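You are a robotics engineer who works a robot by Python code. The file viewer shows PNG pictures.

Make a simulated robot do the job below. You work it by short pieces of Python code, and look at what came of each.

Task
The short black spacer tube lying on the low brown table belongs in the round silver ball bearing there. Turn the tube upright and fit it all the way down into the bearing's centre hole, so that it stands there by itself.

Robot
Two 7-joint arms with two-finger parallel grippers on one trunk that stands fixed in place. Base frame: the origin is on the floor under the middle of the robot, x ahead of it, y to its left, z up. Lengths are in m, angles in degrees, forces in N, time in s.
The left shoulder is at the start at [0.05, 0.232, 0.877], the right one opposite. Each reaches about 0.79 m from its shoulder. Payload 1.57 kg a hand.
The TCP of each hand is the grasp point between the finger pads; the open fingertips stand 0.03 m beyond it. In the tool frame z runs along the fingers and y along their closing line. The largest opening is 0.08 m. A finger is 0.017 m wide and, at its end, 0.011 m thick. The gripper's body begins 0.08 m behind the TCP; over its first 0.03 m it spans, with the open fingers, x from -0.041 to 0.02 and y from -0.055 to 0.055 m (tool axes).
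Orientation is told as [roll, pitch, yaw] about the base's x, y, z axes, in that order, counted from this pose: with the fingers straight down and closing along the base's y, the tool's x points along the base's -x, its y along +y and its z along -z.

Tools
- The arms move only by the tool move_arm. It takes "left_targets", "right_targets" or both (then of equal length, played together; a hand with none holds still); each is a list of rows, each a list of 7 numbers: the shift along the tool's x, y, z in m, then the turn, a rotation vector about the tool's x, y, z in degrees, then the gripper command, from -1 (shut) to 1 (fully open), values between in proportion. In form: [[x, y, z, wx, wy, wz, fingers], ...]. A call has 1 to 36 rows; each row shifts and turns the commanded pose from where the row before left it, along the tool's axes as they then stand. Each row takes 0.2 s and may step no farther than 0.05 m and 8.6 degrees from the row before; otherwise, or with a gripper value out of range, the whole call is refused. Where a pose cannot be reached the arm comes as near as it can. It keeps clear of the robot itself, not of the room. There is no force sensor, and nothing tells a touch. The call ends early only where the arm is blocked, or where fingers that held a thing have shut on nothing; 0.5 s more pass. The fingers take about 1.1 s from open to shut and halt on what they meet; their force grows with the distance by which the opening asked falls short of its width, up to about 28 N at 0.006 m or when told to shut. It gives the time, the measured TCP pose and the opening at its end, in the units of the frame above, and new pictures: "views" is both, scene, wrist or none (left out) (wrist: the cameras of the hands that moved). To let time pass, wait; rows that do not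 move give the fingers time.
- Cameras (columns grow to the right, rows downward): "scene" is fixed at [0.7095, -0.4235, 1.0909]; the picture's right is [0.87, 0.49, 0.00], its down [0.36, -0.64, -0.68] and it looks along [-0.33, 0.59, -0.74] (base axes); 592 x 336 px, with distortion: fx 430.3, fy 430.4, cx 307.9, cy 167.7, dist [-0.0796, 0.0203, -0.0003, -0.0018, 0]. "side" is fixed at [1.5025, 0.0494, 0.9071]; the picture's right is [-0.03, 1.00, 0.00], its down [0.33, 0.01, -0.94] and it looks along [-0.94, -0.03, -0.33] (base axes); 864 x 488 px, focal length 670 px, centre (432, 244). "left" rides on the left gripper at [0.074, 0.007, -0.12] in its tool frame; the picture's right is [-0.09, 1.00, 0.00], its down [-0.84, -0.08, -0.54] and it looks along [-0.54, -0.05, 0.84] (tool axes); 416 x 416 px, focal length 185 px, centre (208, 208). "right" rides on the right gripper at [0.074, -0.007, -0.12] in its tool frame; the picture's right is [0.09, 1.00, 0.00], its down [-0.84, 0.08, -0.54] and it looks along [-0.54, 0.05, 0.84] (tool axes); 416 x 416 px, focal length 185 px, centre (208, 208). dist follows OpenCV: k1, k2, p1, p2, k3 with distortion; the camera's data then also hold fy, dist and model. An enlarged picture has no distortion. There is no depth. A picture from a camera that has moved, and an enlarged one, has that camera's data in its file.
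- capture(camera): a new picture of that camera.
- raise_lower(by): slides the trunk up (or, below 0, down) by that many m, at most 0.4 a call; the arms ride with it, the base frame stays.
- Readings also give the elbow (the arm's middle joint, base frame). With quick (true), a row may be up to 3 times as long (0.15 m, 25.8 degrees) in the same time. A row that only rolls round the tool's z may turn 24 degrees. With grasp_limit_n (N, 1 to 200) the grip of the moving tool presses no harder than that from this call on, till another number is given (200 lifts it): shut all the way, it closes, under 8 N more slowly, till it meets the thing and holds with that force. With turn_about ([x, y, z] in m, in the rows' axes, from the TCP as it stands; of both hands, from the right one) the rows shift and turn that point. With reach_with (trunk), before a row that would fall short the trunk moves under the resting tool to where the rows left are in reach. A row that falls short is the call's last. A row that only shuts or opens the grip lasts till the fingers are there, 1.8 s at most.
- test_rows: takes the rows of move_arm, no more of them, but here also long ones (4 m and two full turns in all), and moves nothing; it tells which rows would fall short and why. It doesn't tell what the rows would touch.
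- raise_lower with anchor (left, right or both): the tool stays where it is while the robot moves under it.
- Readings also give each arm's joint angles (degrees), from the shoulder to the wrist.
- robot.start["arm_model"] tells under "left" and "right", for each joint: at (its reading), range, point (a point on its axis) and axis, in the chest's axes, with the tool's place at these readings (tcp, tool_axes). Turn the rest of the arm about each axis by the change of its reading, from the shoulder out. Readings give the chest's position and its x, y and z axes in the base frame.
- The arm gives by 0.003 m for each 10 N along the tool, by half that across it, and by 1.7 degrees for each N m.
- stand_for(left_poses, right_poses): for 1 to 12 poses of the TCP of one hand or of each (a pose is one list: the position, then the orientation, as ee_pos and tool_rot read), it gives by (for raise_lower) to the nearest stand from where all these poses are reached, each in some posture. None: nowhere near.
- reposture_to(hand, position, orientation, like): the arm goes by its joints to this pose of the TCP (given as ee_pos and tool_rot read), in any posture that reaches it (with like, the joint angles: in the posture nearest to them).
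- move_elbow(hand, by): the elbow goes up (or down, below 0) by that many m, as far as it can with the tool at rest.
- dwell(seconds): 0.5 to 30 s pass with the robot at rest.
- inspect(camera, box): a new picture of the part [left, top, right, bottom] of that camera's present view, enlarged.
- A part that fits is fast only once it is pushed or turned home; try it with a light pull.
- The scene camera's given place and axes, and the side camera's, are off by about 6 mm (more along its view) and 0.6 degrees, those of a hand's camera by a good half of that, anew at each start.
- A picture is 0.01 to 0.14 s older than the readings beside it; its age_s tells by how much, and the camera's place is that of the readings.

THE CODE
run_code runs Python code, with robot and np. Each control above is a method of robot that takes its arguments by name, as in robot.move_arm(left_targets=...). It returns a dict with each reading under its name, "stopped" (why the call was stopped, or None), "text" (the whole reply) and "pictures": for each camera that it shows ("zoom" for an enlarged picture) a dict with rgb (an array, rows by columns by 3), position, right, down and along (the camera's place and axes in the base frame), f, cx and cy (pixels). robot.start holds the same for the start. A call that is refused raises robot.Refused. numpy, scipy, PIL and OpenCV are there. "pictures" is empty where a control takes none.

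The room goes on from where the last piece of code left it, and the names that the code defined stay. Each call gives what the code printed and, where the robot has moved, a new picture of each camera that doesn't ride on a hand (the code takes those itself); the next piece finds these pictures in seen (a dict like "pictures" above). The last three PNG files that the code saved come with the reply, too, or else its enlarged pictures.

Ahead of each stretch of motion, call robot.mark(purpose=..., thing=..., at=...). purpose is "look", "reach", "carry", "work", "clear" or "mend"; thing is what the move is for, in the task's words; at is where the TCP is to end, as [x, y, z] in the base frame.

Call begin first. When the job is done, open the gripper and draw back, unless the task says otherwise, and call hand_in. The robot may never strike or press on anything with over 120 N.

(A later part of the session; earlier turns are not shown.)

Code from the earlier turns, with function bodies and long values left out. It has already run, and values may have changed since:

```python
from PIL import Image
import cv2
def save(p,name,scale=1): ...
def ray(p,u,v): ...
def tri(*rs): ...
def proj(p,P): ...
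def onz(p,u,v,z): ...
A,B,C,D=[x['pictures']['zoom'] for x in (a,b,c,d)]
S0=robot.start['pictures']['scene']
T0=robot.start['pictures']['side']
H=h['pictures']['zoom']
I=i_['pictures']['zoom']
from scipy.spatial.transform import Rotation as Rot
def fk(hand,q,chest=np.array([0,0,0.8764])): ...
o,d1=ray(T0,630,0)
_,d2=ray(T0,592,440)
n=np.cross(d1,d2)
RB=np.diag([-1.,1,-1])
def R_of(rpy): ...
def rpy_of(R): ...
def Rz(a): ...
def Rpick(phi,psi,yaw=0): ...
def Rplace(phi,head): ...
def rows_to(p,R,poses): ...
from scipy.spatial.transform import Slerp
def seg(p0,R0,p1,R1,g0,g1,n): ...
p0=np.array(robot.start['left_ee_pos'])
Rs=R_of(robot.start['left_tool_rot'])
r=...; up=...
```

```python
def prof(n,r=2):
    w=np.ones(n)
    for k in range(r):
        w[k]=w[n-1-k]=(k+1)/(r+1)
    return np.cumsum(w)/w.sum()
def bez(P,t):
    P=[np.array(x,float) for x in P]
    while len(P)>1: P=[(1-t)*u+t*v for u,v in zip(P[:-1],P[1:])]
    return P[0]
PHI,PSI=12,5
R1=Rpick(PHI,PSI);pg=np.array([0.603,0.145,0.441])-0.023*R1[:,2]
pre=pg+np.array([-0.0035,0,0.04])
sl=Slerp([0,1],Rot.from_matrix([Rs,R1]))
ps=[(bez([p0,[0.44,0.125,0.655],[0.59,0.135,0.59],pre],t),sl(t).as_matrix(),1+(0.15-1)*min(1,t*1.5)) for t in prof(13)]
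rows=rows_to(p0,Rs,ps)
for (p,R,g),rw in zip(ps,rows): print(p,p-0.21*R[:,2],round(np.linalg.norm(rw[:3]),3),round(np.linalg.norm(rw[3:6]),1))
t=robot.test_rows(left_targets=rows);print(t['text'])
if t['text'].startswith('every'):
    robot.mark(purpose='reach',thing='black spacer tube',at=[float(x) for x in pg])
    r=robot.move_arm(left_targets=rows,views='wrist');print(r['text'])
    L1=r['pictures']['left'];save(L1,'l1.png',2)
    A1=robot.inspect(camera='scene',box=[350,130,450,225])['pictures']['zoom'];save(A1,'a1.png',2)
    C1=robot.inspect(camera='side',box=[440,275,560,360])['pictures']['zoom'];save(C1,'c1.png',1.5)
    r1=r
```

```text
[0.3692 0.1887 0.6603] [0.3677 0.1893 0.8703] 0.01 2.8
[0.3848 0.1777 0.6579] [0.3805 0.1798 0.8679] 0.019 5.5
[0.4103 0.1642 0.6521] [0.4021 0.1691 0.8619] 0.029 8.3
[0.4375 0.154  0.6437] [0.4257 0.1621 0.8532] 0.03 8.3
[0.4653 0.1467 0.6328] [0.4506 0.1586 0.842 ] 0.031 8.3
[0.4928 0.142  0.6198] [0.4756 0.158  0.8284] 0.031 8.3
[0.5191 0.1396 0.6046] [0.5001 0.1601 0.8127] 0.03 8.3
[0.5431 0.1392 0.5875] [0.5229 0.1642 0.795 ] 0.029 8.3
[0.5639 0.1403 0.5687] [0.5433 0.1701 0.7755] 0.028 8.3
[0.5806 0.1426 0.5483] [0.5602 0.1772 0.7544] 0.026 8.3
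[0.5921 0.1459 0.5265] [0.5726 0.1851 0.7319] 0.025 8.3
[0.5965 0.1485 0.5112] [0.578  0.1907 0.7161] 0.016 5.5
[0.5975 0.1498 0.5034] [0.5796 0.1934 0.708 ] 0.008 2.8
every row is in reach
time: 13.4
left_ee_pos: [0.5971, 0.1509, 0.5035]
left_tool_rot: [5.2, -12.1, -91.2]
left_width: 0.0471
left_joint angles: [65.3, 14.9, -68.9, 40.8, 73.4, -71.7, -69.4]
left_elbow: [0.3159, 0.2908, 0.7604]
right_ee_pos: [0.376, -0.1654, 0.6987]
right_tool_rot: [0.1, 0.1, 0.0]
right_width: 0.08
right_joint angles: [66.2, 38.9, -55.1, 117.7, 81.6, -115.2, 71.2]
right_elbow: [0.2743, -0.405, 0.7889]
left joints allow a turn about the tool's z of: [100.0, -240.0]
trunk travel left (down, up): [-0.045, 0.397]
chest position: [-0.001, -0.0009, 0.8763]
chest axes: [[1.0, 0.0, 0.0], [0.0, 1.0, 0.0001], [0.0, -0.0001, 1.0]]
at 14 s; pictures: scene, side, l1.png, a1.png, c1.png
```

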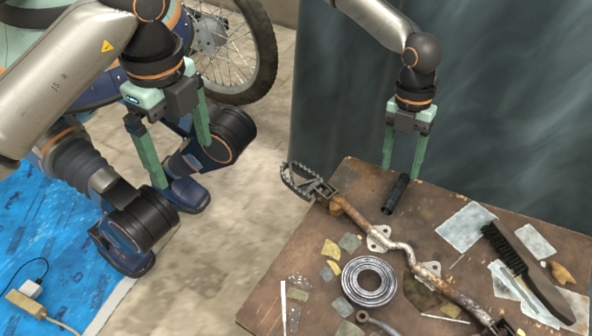

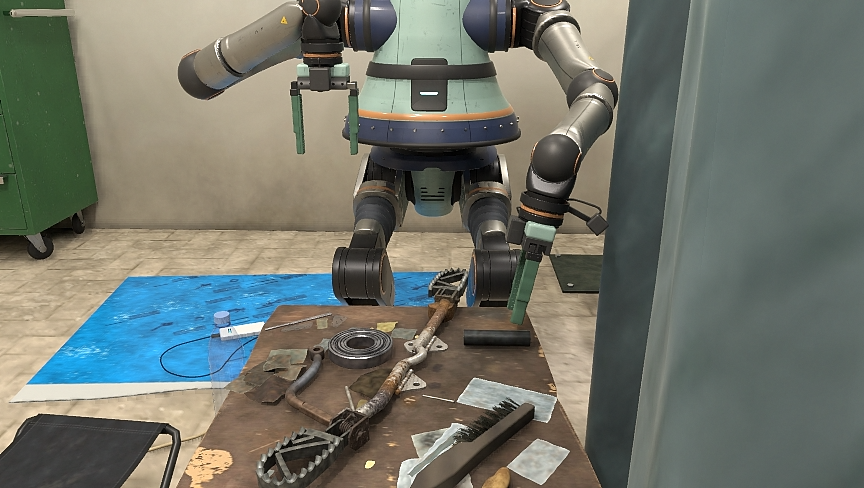

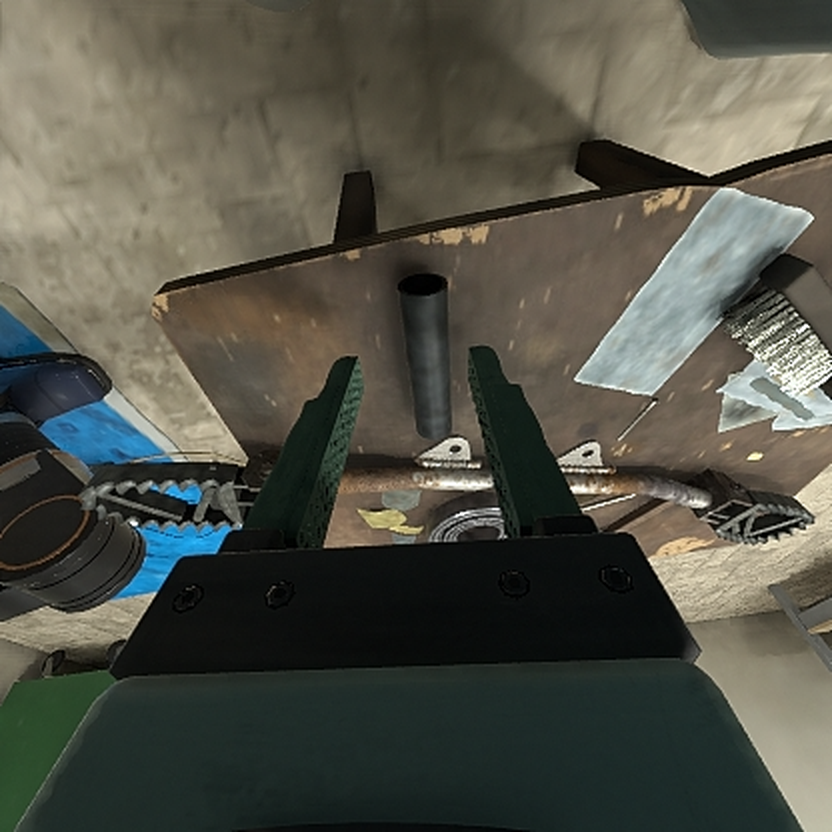

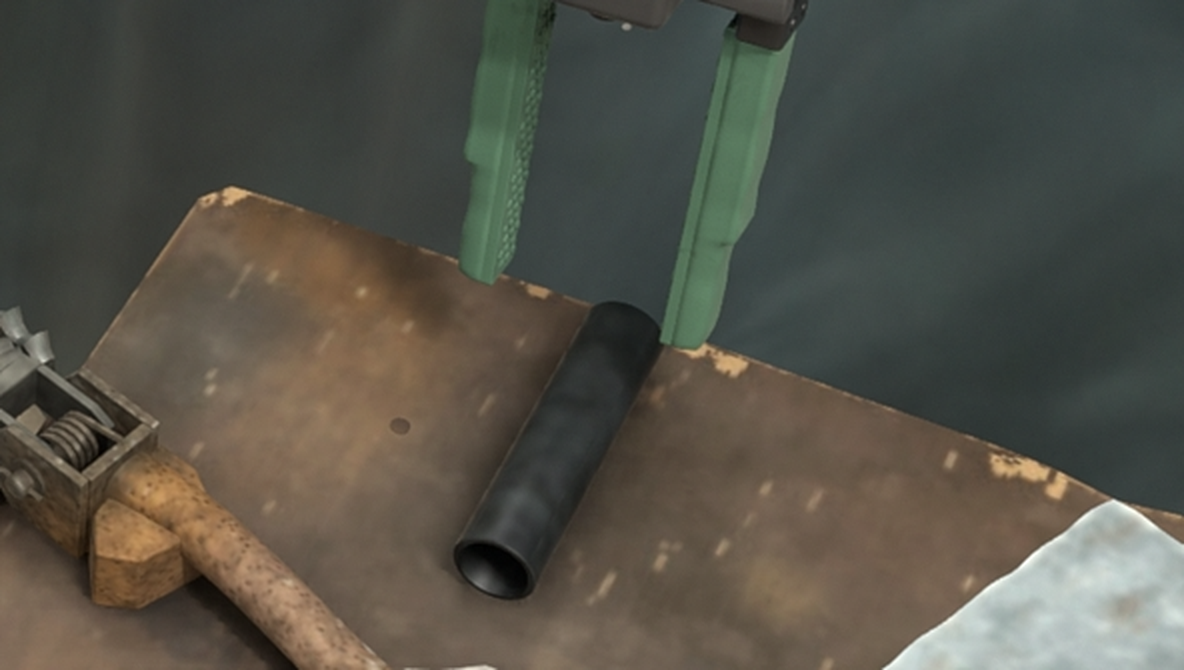

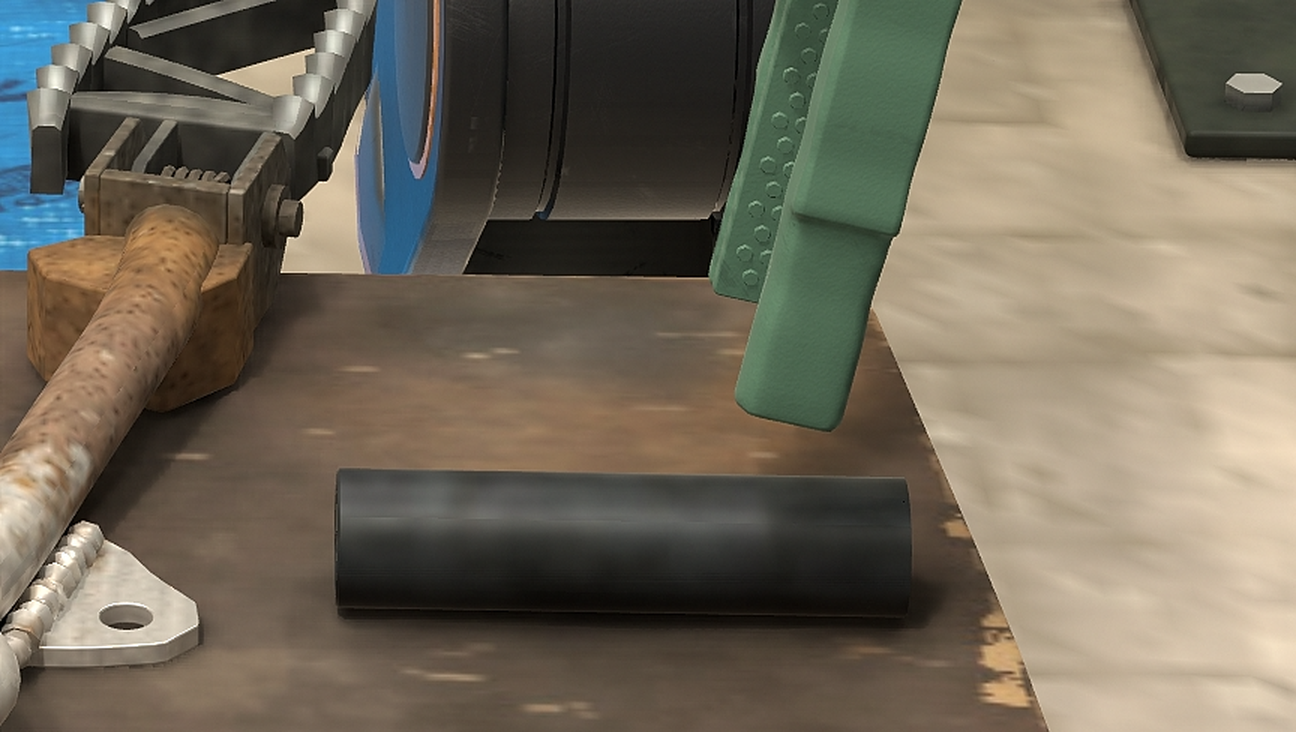

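```python
Z1=robot.inspect(camera='left',box=[155,120,265,240])['pictures']['zoom']
def finger_lines(r):
    p=np.array(r['left_ee_pos']);R=R_of(r['left_tool_rot']);w=r['left_width'];ls=[]
    for s in (-1,1):
        cs=[(x,s*(w/2+y)) for x,y in ((-.0085,0),(.0085,0),(.0085,.011),(-.0085,.011))]
        ls.append([p+R@np.array([x,y,0.03]) for x,y in cs+cs[:1]])
        for x,y in cs: ls.append([p+R@np.array([x,y,z]) for z in (0.03,0.0)])
    return ls
def circ(c,ax,rad,n=48):
    ax=np.array(ax,float);ax/=np.linalg.norm(ax);u=np.cross(ax,[1,0.1,0.05]);u/=np.linalg.norm(u);v=np.cross(ax,u)
    return [np.array(c)+rad*(np.cos(t)*u+np.sin(t)*v) for t in np.linspace(0,2*np.pi,n+1)]
def overlay(p,ls,name,s=2,off=(0,0)):
    im=cv2.resize(p['rgb'],None,fx=s,fy=s,interpolation=cv2.INTER_CUBIC).copy()
    for l in ls:
        uv=(proj(p,np.array(l))+np.array(off))*s
        cv2.polylines(im,[np.round((uv-0.5)*16).astype(np.int32)],False,(255,40,40),1,cv2.LINE_AA,4)
    Image.fromarray(im).save(name)
ls=finger_lines(r1)+[circ([0.603,0.070,0.441],[0,1,0],0.0121),circ([0.603,0.168,0.441],[0,1,0],0.0121)]
overlay(A1,ls,'o1.png',2);overlay(C1,ls,'o2.png',1.5);overlay(Z1,ls,'o3.png',2)
```

```text
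at 14 s; pictures: o1.png, o2.png, o3.png
```

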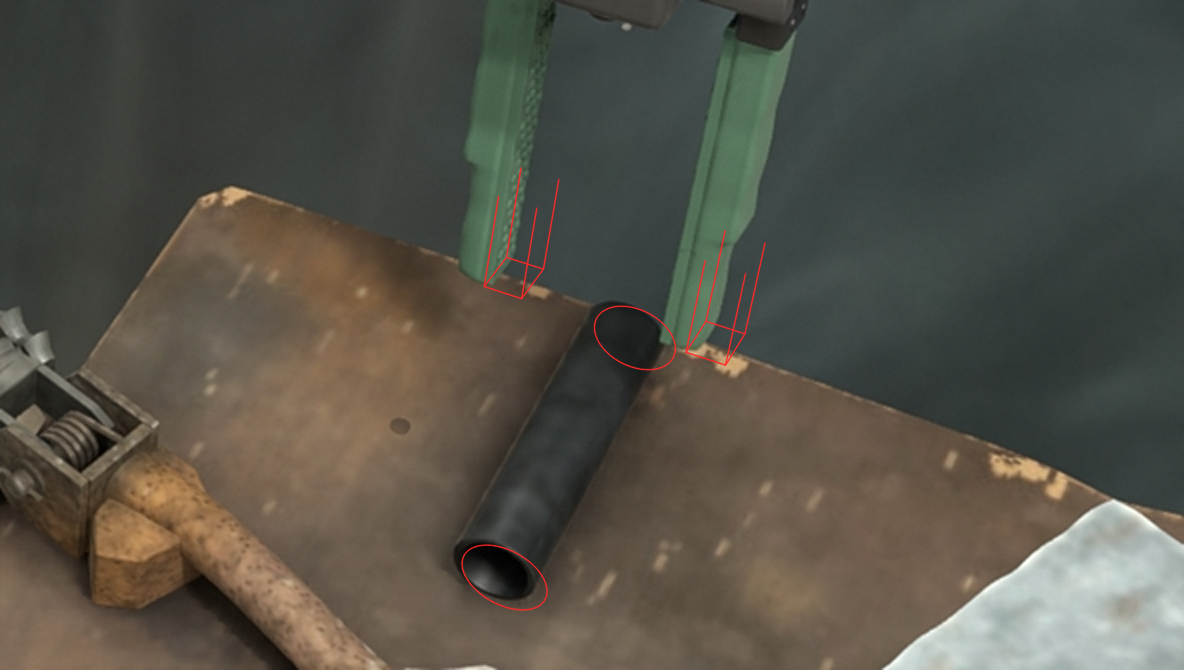

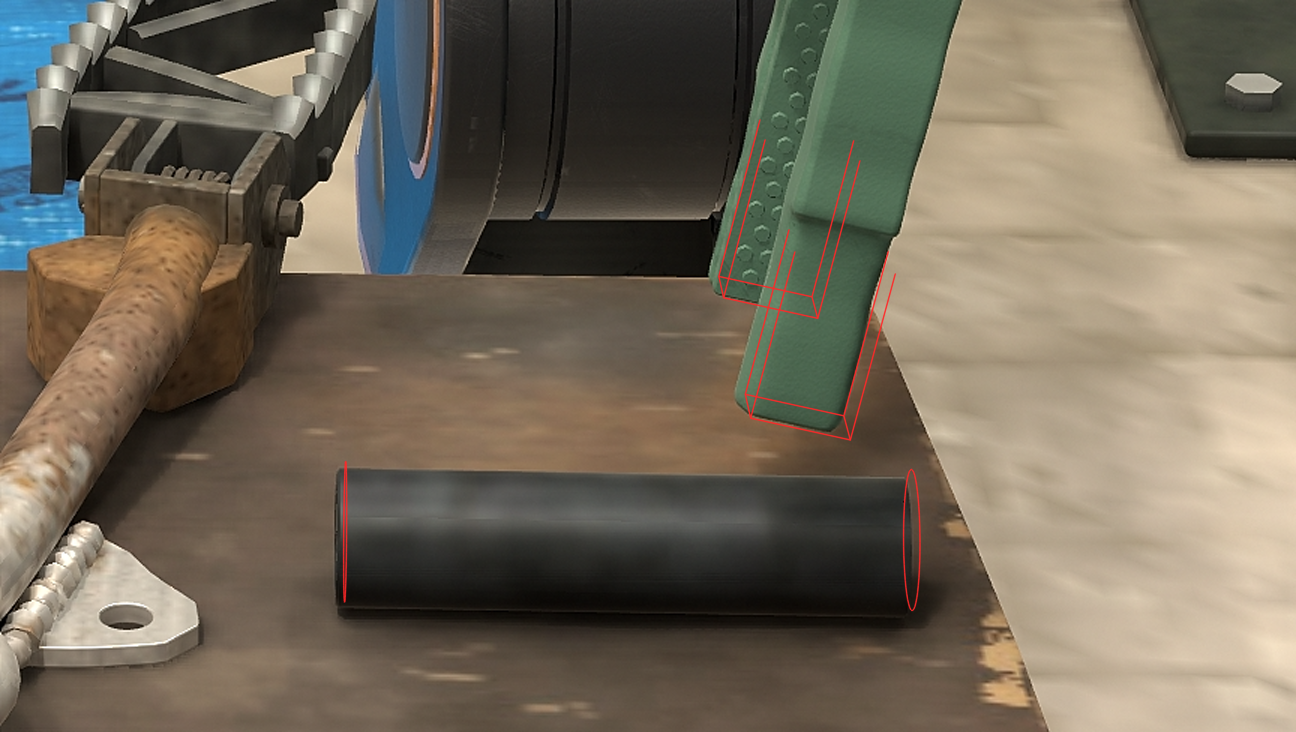

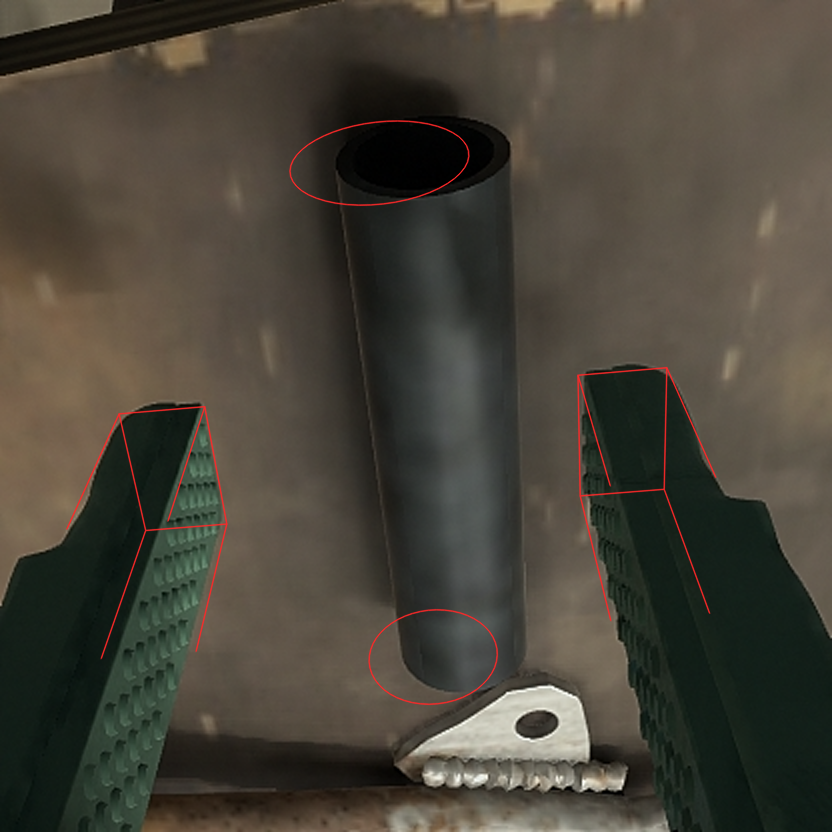

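```python
offS=np.array([-27,-14])/2/A1['f'];offT=np.array([-12,-1])/1.5/C1['f']
def cor(p):
    q=dict(p);o=offS if p['position'][2]>1.05 else (offT if p['position'][0]>1.4 else np.zeros(2))
    q['cx']=p['cx']+o[0]*p['f'];q['cy']=p['cy']+o[1]*p['f'];return q
print('near',tri(ray(cor(A1),494/2,569/2),ray(cor(C1),338/1.5,538/1.5)))
nr=tri(ray(cor(A1),494/2,569/2),ray(cor(C1),338/1.5,538/1.5),ray(Z1,463/2,645/2));print(nr)
print('far',tri(ray(cor(A1),625/2,332/2),ray(cor(C1),904/1.5,547/1.5)))
fr=tri(ray(cor(A1),625/2,332/2),ray(cor(C1),904/1.5,547/1.5),ray(Z1,423/2,156/2));print(fr)
print('far hand only',tri(ray(H,440/2,569/2),ray(Z1,423/2,156/2)))
print('tab',tri(ray(cor(I),962/2,606/2),ray(cor(C1),126/1.5,616/1.5),ray(Z1,537/2,724/2),ray(H,233/2,590/2)))
bc=tri(ray(cor(B),290,158),ray(cor(D),437,225));print('brg',bc)
nr,fr,bc=nr[0],fr[0],bc[0]
ls=finger_lines(r1)+[circ(nr,fr-nr,0.0119),circ(fr,fr-nr,0.0119)]
overlay(Z1,ls,'o3.png',2)
zt=(nr[2]+fr[2])/2-0.012
lb=[circ(bc,[0,0,1],0.0205),circ(bc,[0,0,1],0.0467),circ([bc[0],bc[1],zt],[0,0,1],0.0467),circ([bc[0],bc[1],zt],[0,0,1],0.0205)]
overlay(cor(B),lb,'o1.png',2);overlay(cor(D),lb,'o2.png',1.5)
```

```text
near (array([0.6076, 0.0706, 0.4416]), [0.00036367118204120035, 0.0003636711820412052])
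(array([0.6081, 0.071 , 0.4413]), [0.0006241188206869517, 0.0007992084607240136, 0.0010655805221184494])
far (array([0.6083, 0.1678, 0.4417]), [0.0005878124577785137, 0.0005878124577784101])
(array([0.6086, 0.1679, 0.4417]), [0.0006578947402313643, 0.0006157230523585407, 0.0004252557825573931])
far hand only (array([0.6092, 0.1665, 0.4383]), [8.807385069580804e-05, 8.807385069575198e-05])
tab (array([0.6221, 0.035 , 0.4326]), [0.00038851553247804736, 0.0012829164612334079, 0.0017624150770822282, 0.0012365033634377626])
brg (array([ 0.6378, -0.0797,  0.4471]), [0.00042487268346667943, 0.0004248726834668216])
at 14 s; pictures: o3.png, o1.png, o2.png
```

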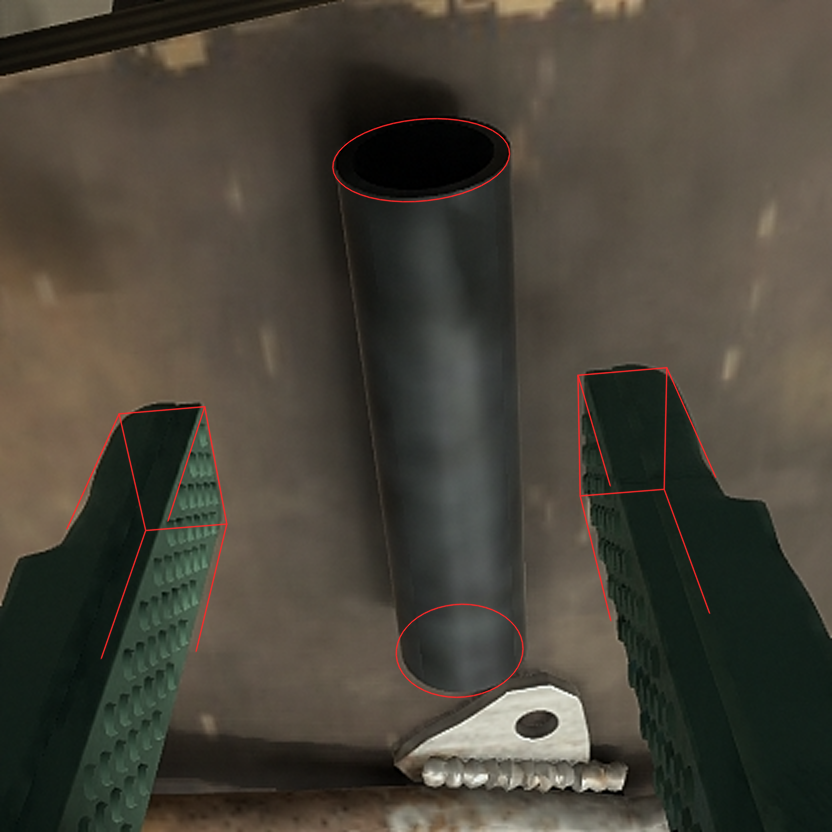

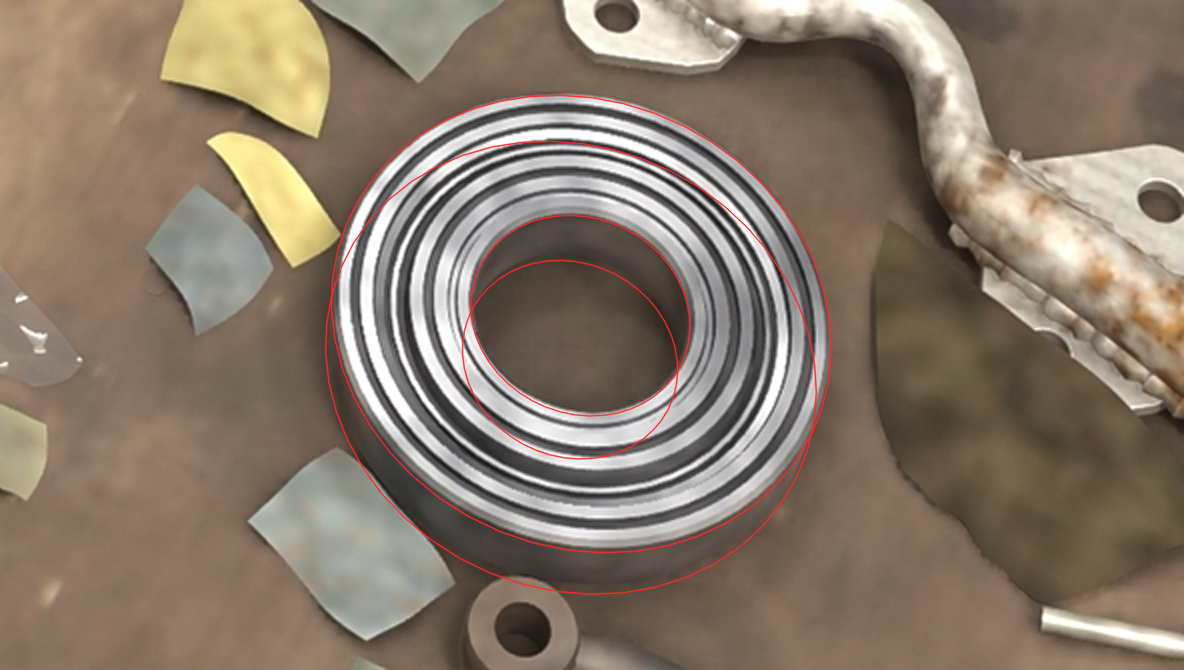

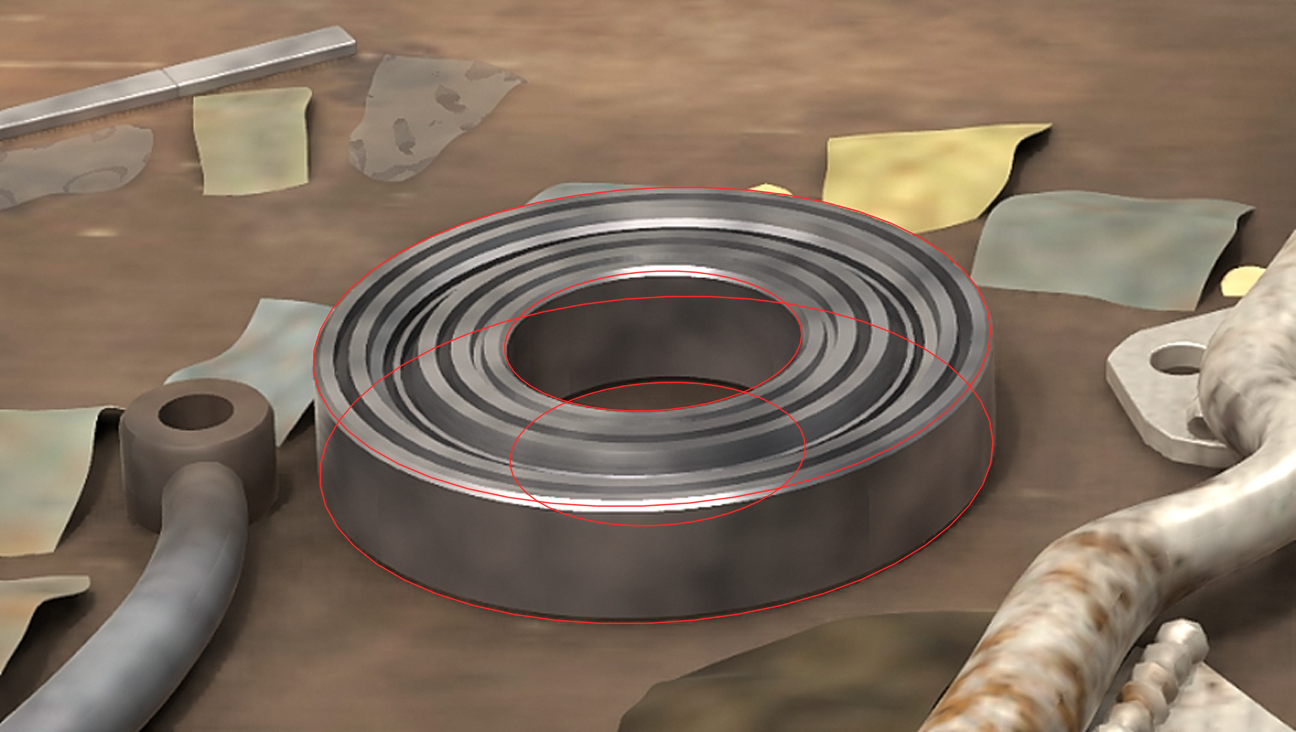

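```python
def cur(r): return np.array(r['left_ee_pos']),R_of(r['left_tool_rot'])
pc,Rc=cur(r1)
R1=Rpick(12,5.5,-0.2)
cg=np.array([0.6086,0.145,0.441]);pg=cg-0.0238*R1[:,2]
sl=Slerp([0,1],Rot.from_matrix([Rc,R1]))
ps=[(bez([pc,pg+np.array([-0.002,0,0.022]),pg],t),sl(t).as_matrix(),g) for t,g in zip((0.2,0.5,0.78,0.94,1.0),(0.15,0.02,-0.08,-0.08,-0.08))]
rows=rows_to(pc,Rc,ps)
t=robot.test_rows(left_targets=rows);print(t['text'],pg,rpy_of(R1))
if t['text'].startswith('every'):
    robot.mark(purpose='reach',thing='black spacer tube',at=[float(x) for x in pg])
    r=robot.move_arm(left_targets=rows);print(r['text'])
    if r['stopped'] is None and np.linalg.norm(cur(r)[0]-pg)<0.0025:
        r=robot.move_arm(left_targets=[[0,0,0,0,0,0,-1]]);print(r['text'])
    r2=r
    A2=robot.inspect(camera='scene',box=[350,130,450,225])['pictures']['zoom'];save(A2,'a1.png',2)
    C2=robot.inspect(camera='side',box=[440,275,560,360])['pictures']['zoom'];save(C2,'c1.png',1.5)
    Z2=robot.inspect(camera='left',box=[145,125,275,270])['pictures']['zoom'];save(Z2,'z2.png',2)
```

```text
every row is in reach [0.6064 0.15   0.4642] [  5.6221 -11.9439 -91.3671]
time: 15.0
left_ee_pos: [0.6058, 0.1493, 0.4639]
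left_tool_rot: [5.5, -11.7, -91.2]
left_width: 0.0368
left_joint angles: [64.9, 5.8, -67.5, 21.6, 73.8, -65.9, -79.8]
left_elbow: [0.3207, 0.2434, 0.7558]
right_ee_pos: [0.376, -0.1653, 0.6987]
right_tool_rot: [0.1, 0.1, 0.0]
right_width: 0.08
right_joint angles: [66.2, 38.9, -55.1, 117.7, 81.6, -115.2, 71.2]
right_elbow: [0.2743, -0.405, 0.7889]
left joints allow a turn about the tool's z of: [90.0, -250.0]
trunk travel left (down, up): [-0.045, 0.397]
chest position: [-0.001, -0.0009, 0.8763]
chest axes: [[1.0, 0.0, 0.0], [0.0, 1.0, 0.0], [0.0, 0.0, 1.0]]
time: 15.8
left_ee_pos: [0.606, 0.1494, 0.4641]
left_tool_rot: [5.5, -11.7, -91.2]
left_width: 0.023
left_joint angles: [64.9, 5.9, -67.5, 21.6, 73.8, -65.9, -79.8]
left_elbow: [0.3207, 0.2434, 0.7558]
right_ee_pos: [0.376, -0.1653, 0.6987]
right_tool_rot: [0.1, 0.1, 0.0]
right_width: 0.08
right_joint angles: [66.2, 38.9, -55.1, 117.6, 81.6, -115.2, 71.2]
right_elbow: [0.2743, -0.405, 0.7889]
left joints allow a turn about the tool's z of: [90.0, -250.0]
trunk travel left (down, up): [-0.045, 0.397]
chest position: [-0.001, -0.0009, 0.8763]
chest axes: [[1.0, 0.0, 0.0], [0.0, 1.0, 0.0], [0.0, 0.0, 1.0]]
at 16 s; pictures: scene, side, a1.png, c1.png, z2.png
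```

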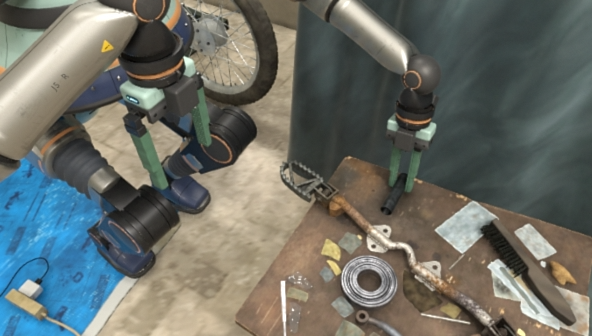

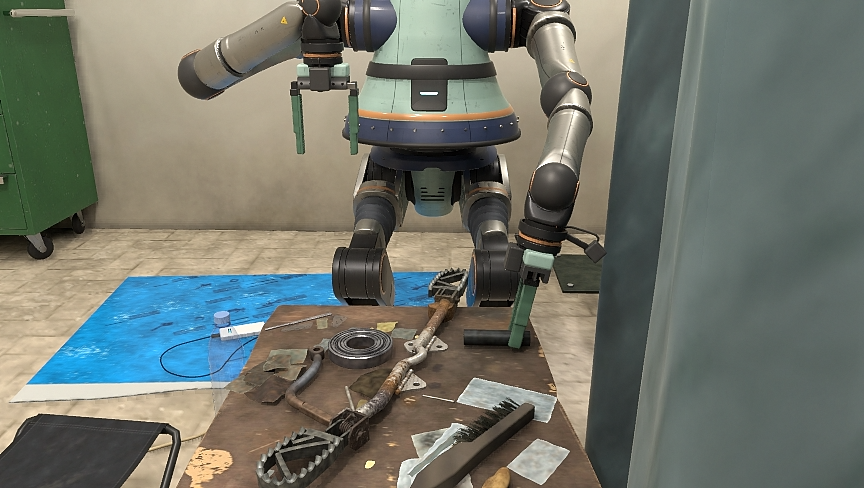

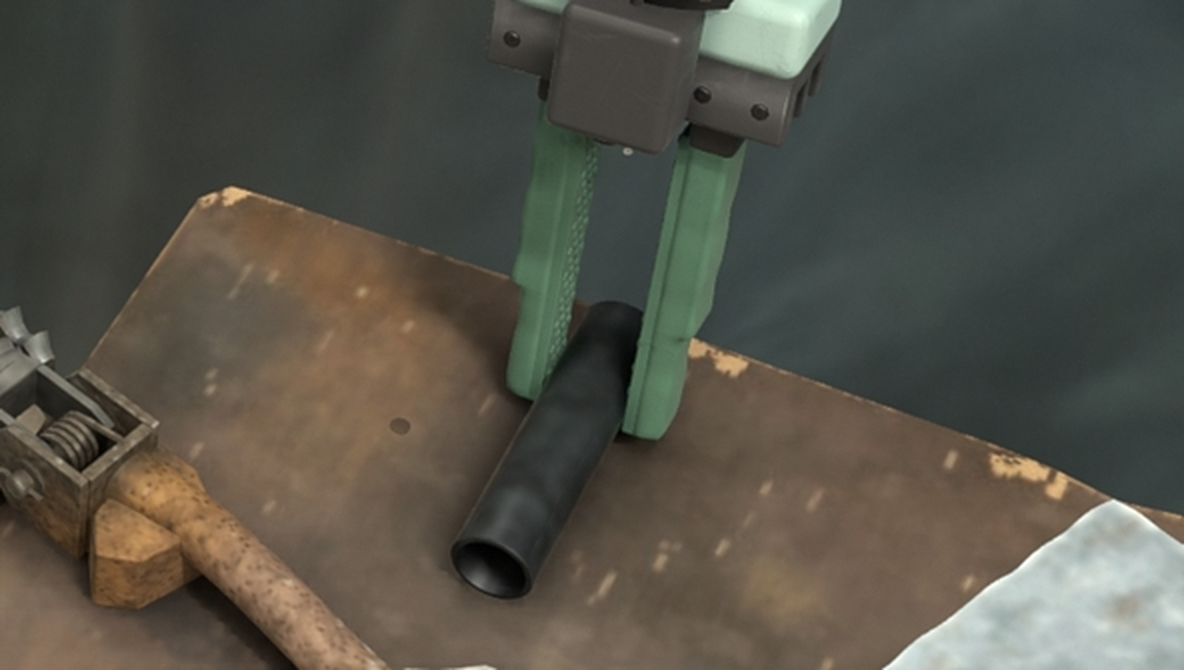

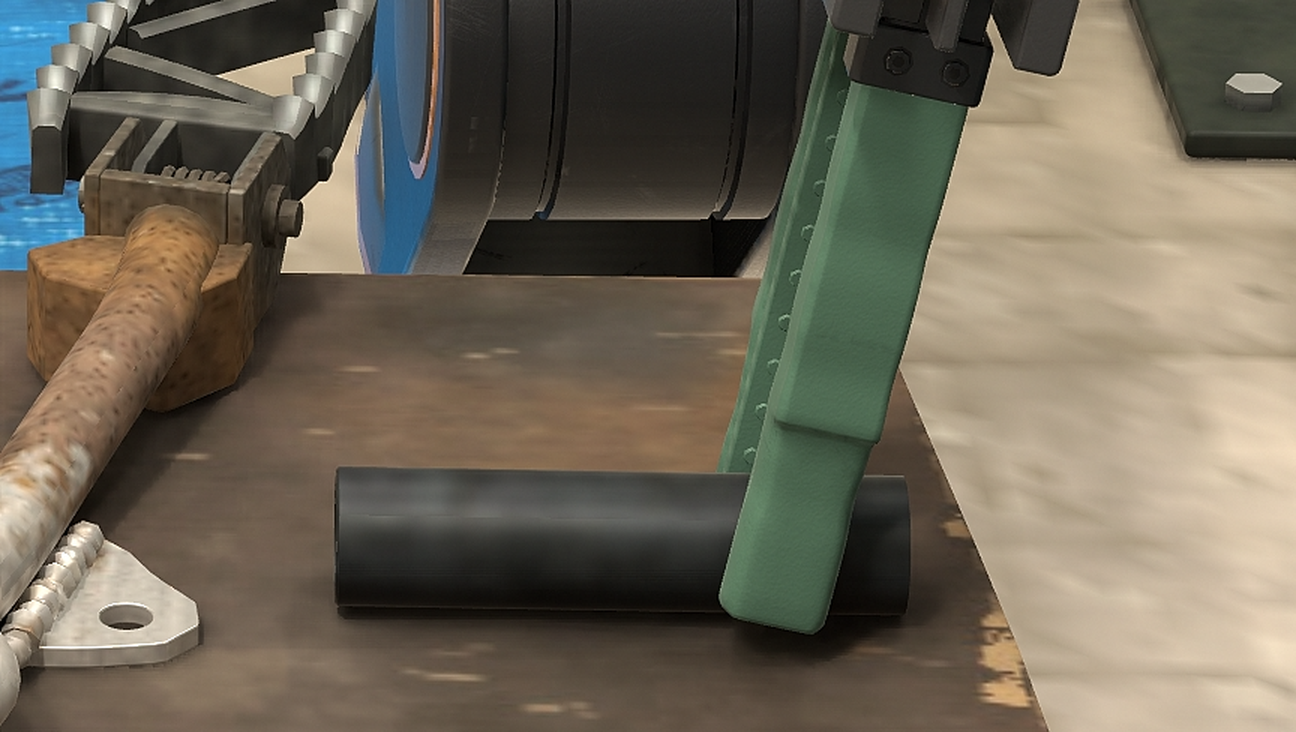

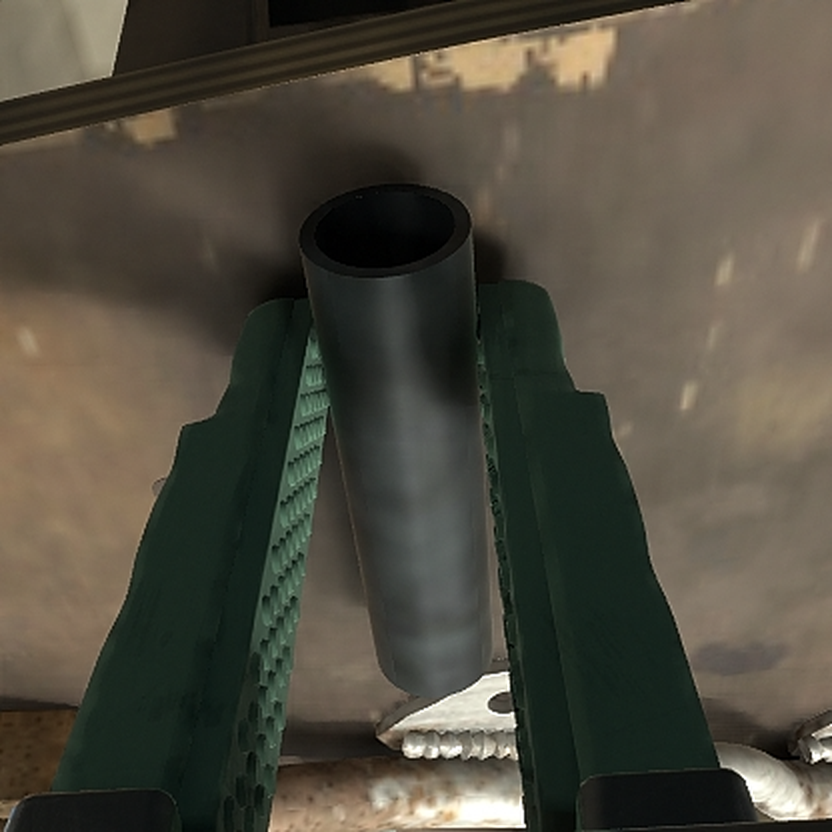

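```python
pc,Rc=cur(r2)
tb=Rc.T@(np.array([0.6078,0.0708,0.441])-pc);tt=Rc.T@(np.array([0.6083,0.1679,0.441])-pc)
ax=(tt-tb)/np.linalg.norm(tt-tb);print(tb,tt,ax,np.degrees(np.arcsin(-ax[2])))
PH=np.degrees(np.arcsin(-ax[2]))
HEAD=-19
R2=Rplace(PH,HEAD)
pf=np.array([bc[0],bc[1],0.429])-R2@tb
ph=pf+np.array([0,0,0.033])
sl=Slerp([0,1],Rot.from_matrix([Rc,R2]))
n=20
ts=prof(n,2);tr=np.r_[0,prof(n-2,2),1]
ps=[(bez([pc,pc+np.array([0,0,0.14]),ph+np.array([0,0.02,0.06]),ph],t),sl(min(1,u)).as_matrix(),-1) for t,u in zip(ts,tr)]
rows=rows_to(pc,Rc,ps)
for (p,R,g),rw in zip(ps,rows): print(p,'bot',p+R@tb,'wrist',p-0.21*R[:,2],round(np.linalg.norm(p-0.21*R[:,2]-[0.05,0.232,0.876]),3),round(np.linalg.norm(rw[:3]),3),round(np.linalg.norm(rw[3:6]),1))
t=robot.test_rows(left_targets=rows_to(pc,Rc,ps+seg(ph,R2,pf,R2,-1,-1,3)+seg(pf,R2,pf-0.05*R2[:,2]+0.03*up,R2,0,0,3)));print(t['text'])
```

```text
[-0.0722 -0.0003  0.0387] [0.0228 0.0001 0.019 ] [ 0.9791  0.0037 -0.2033] 11.732476856320815
[0.606  0.1492 0.4717] bot [0.6078 0.0706 0.4486] wrist [0.5868 0.192  0.6764] 0.574 0.008 0.0
[0.6061 0.1476 0.4861] bot [0.6063 0.0695 0.4613] wrist [0.5821 0.1864 0.6911] 0.565 0.014 2.7
[0.6063 0.1425 0.5056] bot [0.6036 0.0656 0.4771] wrist [0.5726 0.1736 0.7105] 0.551 0.02 5.3
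[0.6067 0.1344 0.5225] bot [0.6002 0.0601 0.4886] wrist [0.5575 0.1552 0.7256] 0.535 0.019 8.0
[0.6072 0.1237 0.5371] bot [0.5976 0.0526 0.4975] wrist [0.5421 0.1359 0.7364] 0.52 0.018 8.0
[0.6079 0.1109 0.5494] bot [0.5959 0.0436 0.5042] wrist [0.5264 0.116  0.7429] 0.508 0.018 8.0
[0.6085 0.0963 0.5595] bot [0.5951 0.0334 0.5087] wrist [0.5109 0.0963 0.7454] 0.498 0.018 8.0
[0.6093 0.0804 0.5674] bot [0.5953 0.0223 0.5114] wrist [0.4958 0.0772 0.7441] 0.49 0.018 8.0
[0.6101 0.0635 0.5734] bot [0.5964 0.0106 0.5123] wrist [0.4815 0.0591 0.7393] 0.485 0.018 8.0
[0.6109 0.046  0.5773] bot [ 0.5983 -0.0015  0.5118] wrist [0.4681 0.0424 0.7313] 0.481 0.018 8.0
[0.6117 0.0283 0.5795] bot [ 0.6011 -0.0136  0.5098] wrist [0.456  0.0276 0.7203] 0.48 0.018 8.0
[0.6125 0.0109 0.5798] bot [ 0.6047 -0.0254  0.5068] wrist [0.4453 0.015  0.7068] 0.482 0.017 8.0
[ 0.6133 -0.006   0.5785] bot [ 0.609  -0.0366  0.5027] wrist [0.4363 0.0049 0.6911] 0.485 0.017 8.0
[ 0.614  -0.0219  0.5756] bot [ 0.614  -0.0471  0.4977] wrist [ 0.4292 -0.0025  0.6736] 0.49 0.016 8.0
[ 0.6146 -0.0363  0.5713] bot [ 0.6194 -0.0564  0.492 ] wrist [ 0.4241 -0.0069  0.6547] 0.496 0.015 8.0
[ 0.6151 -0.049   0.5655] bot [ 0.6253 -0.0644  0.4856] wrist [ 0.421  -0.0082  0.6346] 0.504 0.014 8.0
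[ 0.6155 -0.0595  0.5584] bot [ 0.6314 -0.0706  0.4788] wrist [ 0.4201 -0.0061  0.6139] 0.512 0.013 8.0
[ 0.6157 -0.0674  0.5501] bot [ 0.6357 -0.0759  0.471 ] wrist [ 0.4207 -0.0051  0.5969] 0.521 0.011 5.3
[ 0.6158 -0.0711  0.5439] bot [ 0.6378 -0.0784  0.4653] wrist [ 0.4214 -0.0042  0.5866] 0.527 0.007 2.7
[ 0.6158 -0.0724  0.5406] bot [ 0.6378 -0.0797  0.462 ] wrist [ 0.4214 -0.0055  0.5833] 0.529 0.004 0.0
every row is in reach
at 16 s; pictures: scene, side
```

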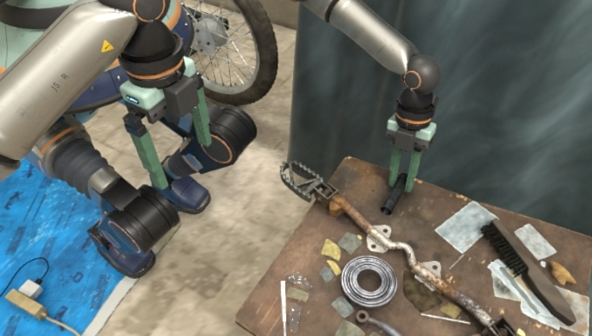

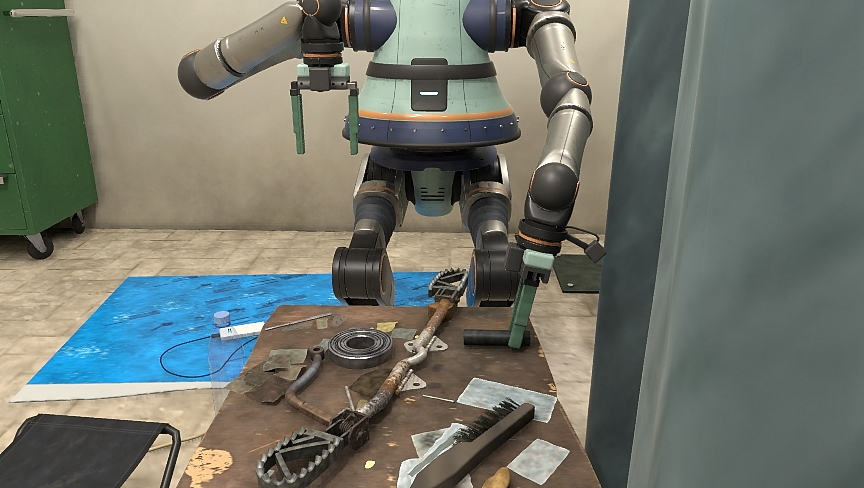

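```python
robot.mark(purpose='carry',thing='black spacer tube',at=[float(x) for x in pf])
r3=robot.move_arm(left_targets=rows);print(r3['text'])
A3=robot.inspect(camera='scene',box=[320,205,430,315])['pictures']['zoom']
C3=robot.inspect(camera='side',box=[300,255,470,375])['pictures']['zoom']
Z3=robot.inspect(camera='left',box=[145,125,275,270])['pictures']['zoom']
def tube_lines(r):
    p,R=cur(r);return [circ(p+R@tb,R@ax,0.0118),circ(p+R@tt,R@ax,0.0118)]
ls=finger_lines(r3)+tube_lines(r3)+[circ(bc,[0,0,1],0.0205)]
overlay(cor(A3),ls,'o1.png',2);overlay(cor(C3),ls,'o2.png',1.5);overlay(Z3,ls,'o3.png',2)
```

```text
time: 20.1
left_ee_pos: [0.6138, -0.0719, 0.5402]
left_tool_rot: [0.3, 78.3, 161.1]
left_width: 0.023
left_joint angles: [65.7, -1.9, -117.2, 56.9, -24.0, -49.2, -54.4]
left_elbow: [0.3153, 0.203, 0.747]
right_ee_pos: [0.3761, -0.1653, 0.6986]
right_tool_rot: [0.1, 0.1, 0.0]
right_width: 0.08
right_joint angles: [66.2, 38.9, -55.1, 117.7, 81.6, -115.2, 71.2]
right_elbow: [0.2743, -0.405, 0.7889]
left joints allow a turn about the tool's z of: [130.0, -170.0]
trunk travel left (down, up): [-0.045, 0.397]
chest position: [-0.0009, -0.0009, 0.8763]
chest axes: [[1.0, 0.0, -0.0002], [0.0, 1.0, 0.0], [0.0002, 0.0, 1.0]]
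at 20 s; pictures: scene, side, o1.png, o2.png, o3.png
```

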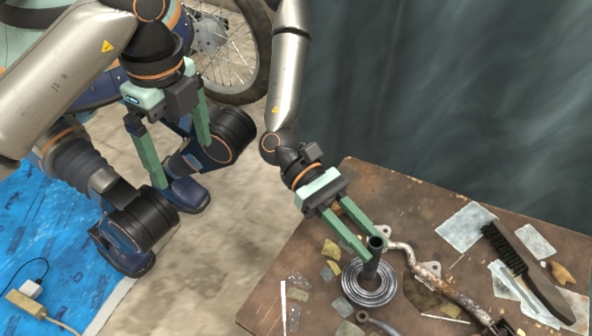

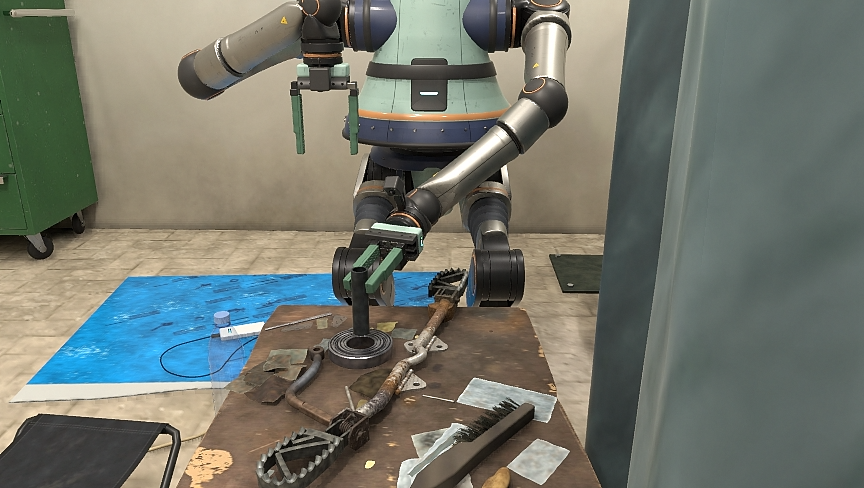

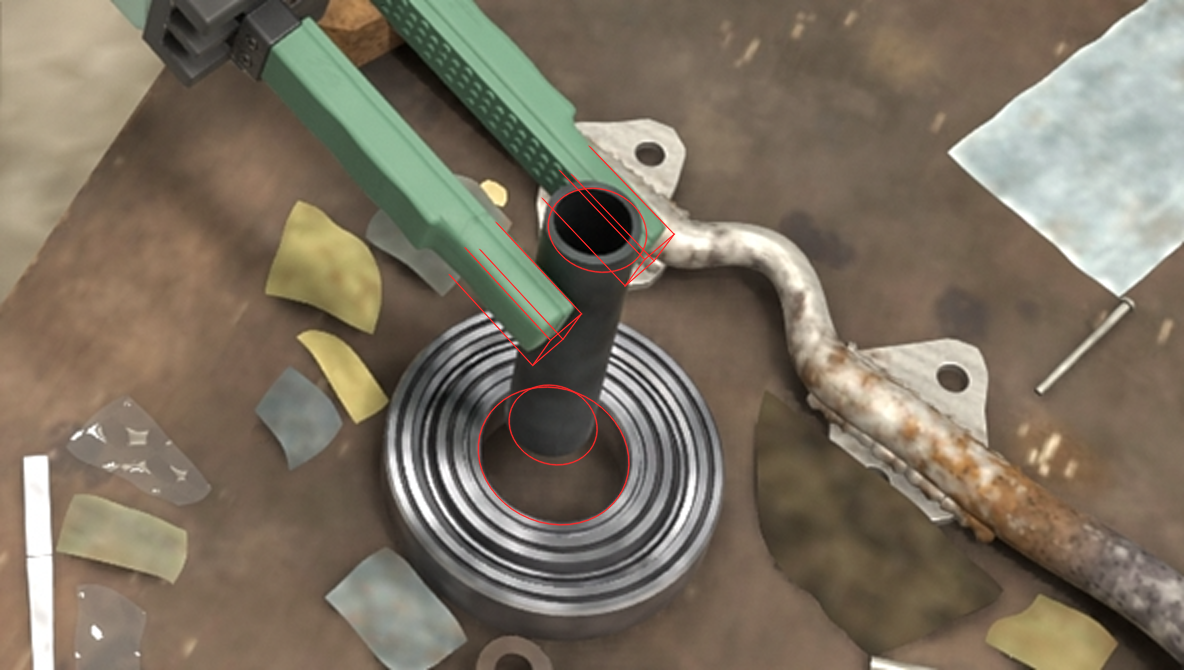

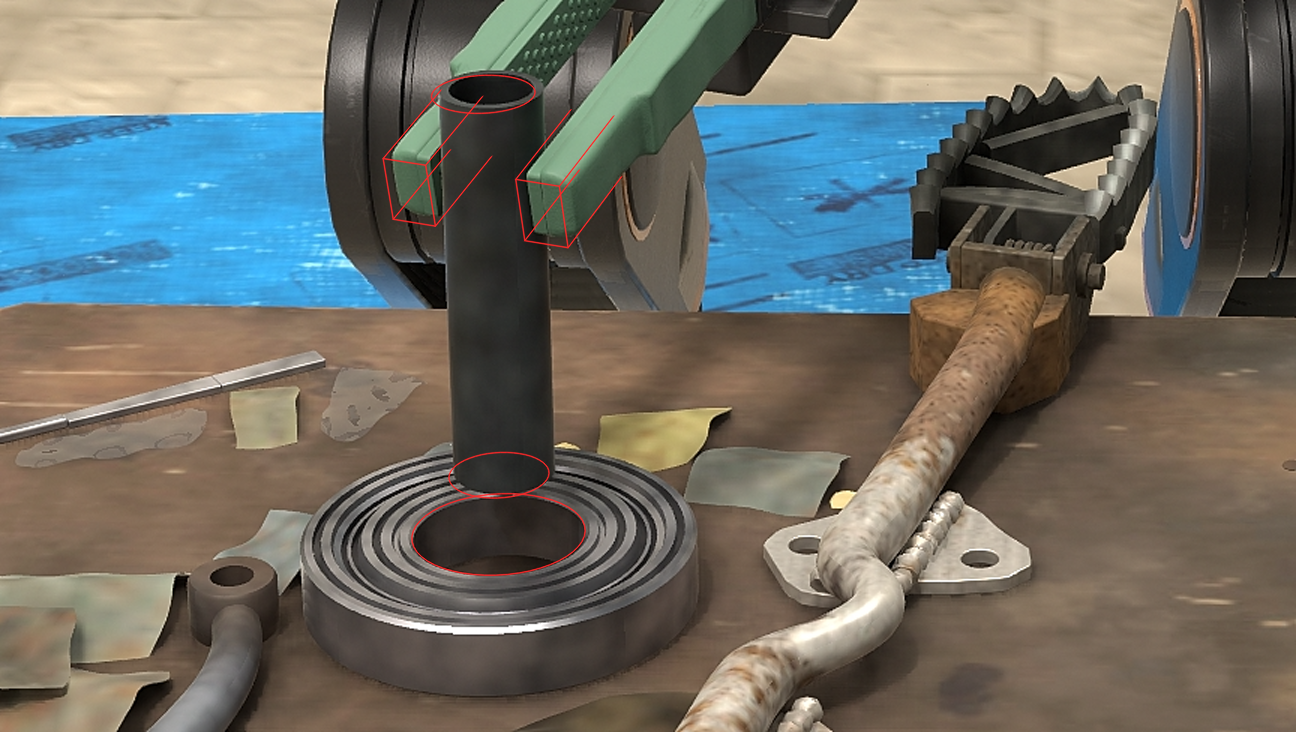

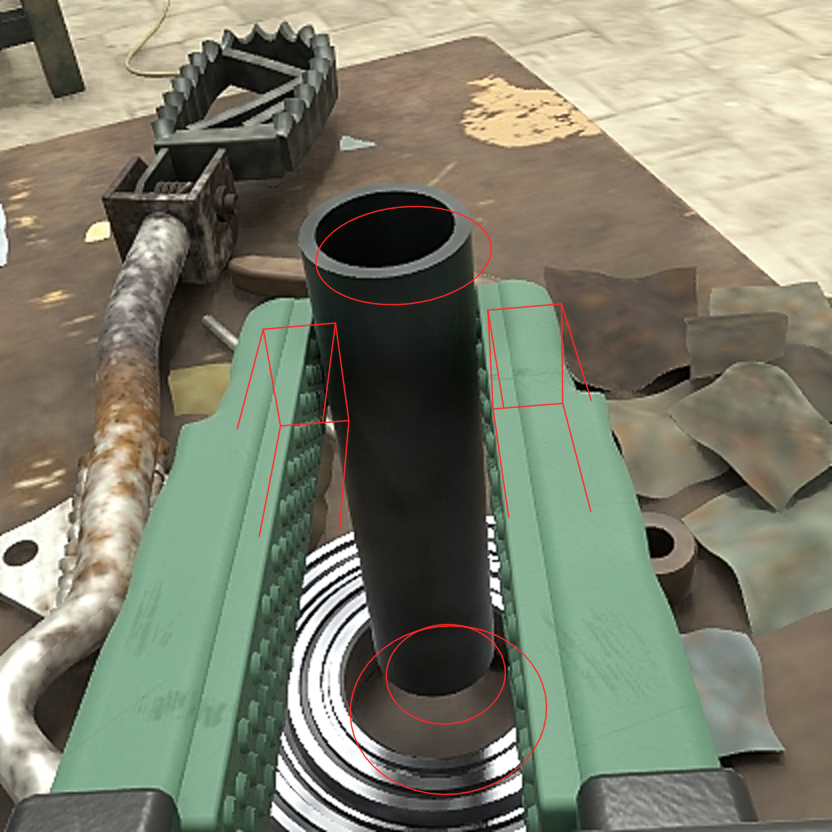

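```python
bt=tri(ray(cor(A3),550/2,418/2),ray(cor(C3),503.5/1.5,472/1.5));tp=tri(ray(cor(A3),595/2,223/2),ray(cor(C3),492/1.5,90/1.5))
print(bt,tp,bc);p,R=cur(r3);print(p+R@tb,p+R@tt)
v=tp[0]-bt[0];print(np.degrees(v[:2]/v[2]))
```

```text
(array([ 0.6344, -0.0783,  0.4618]), [0.00017492491674354468, 0.0001749249167435524]) (array([ 0.6344, -0.0779,  0.559 ]), [0.0003088344149028623, 0.000308834414902899]) [ 0.6378 -0.0797  0.4471]
[ 0.6358 -0.0794  0.4616] [ 0.6357 -0.0796  0.5587]
[-0.0291  0.1932]
at 20 s; pictures: none, as the robot has not moved
```

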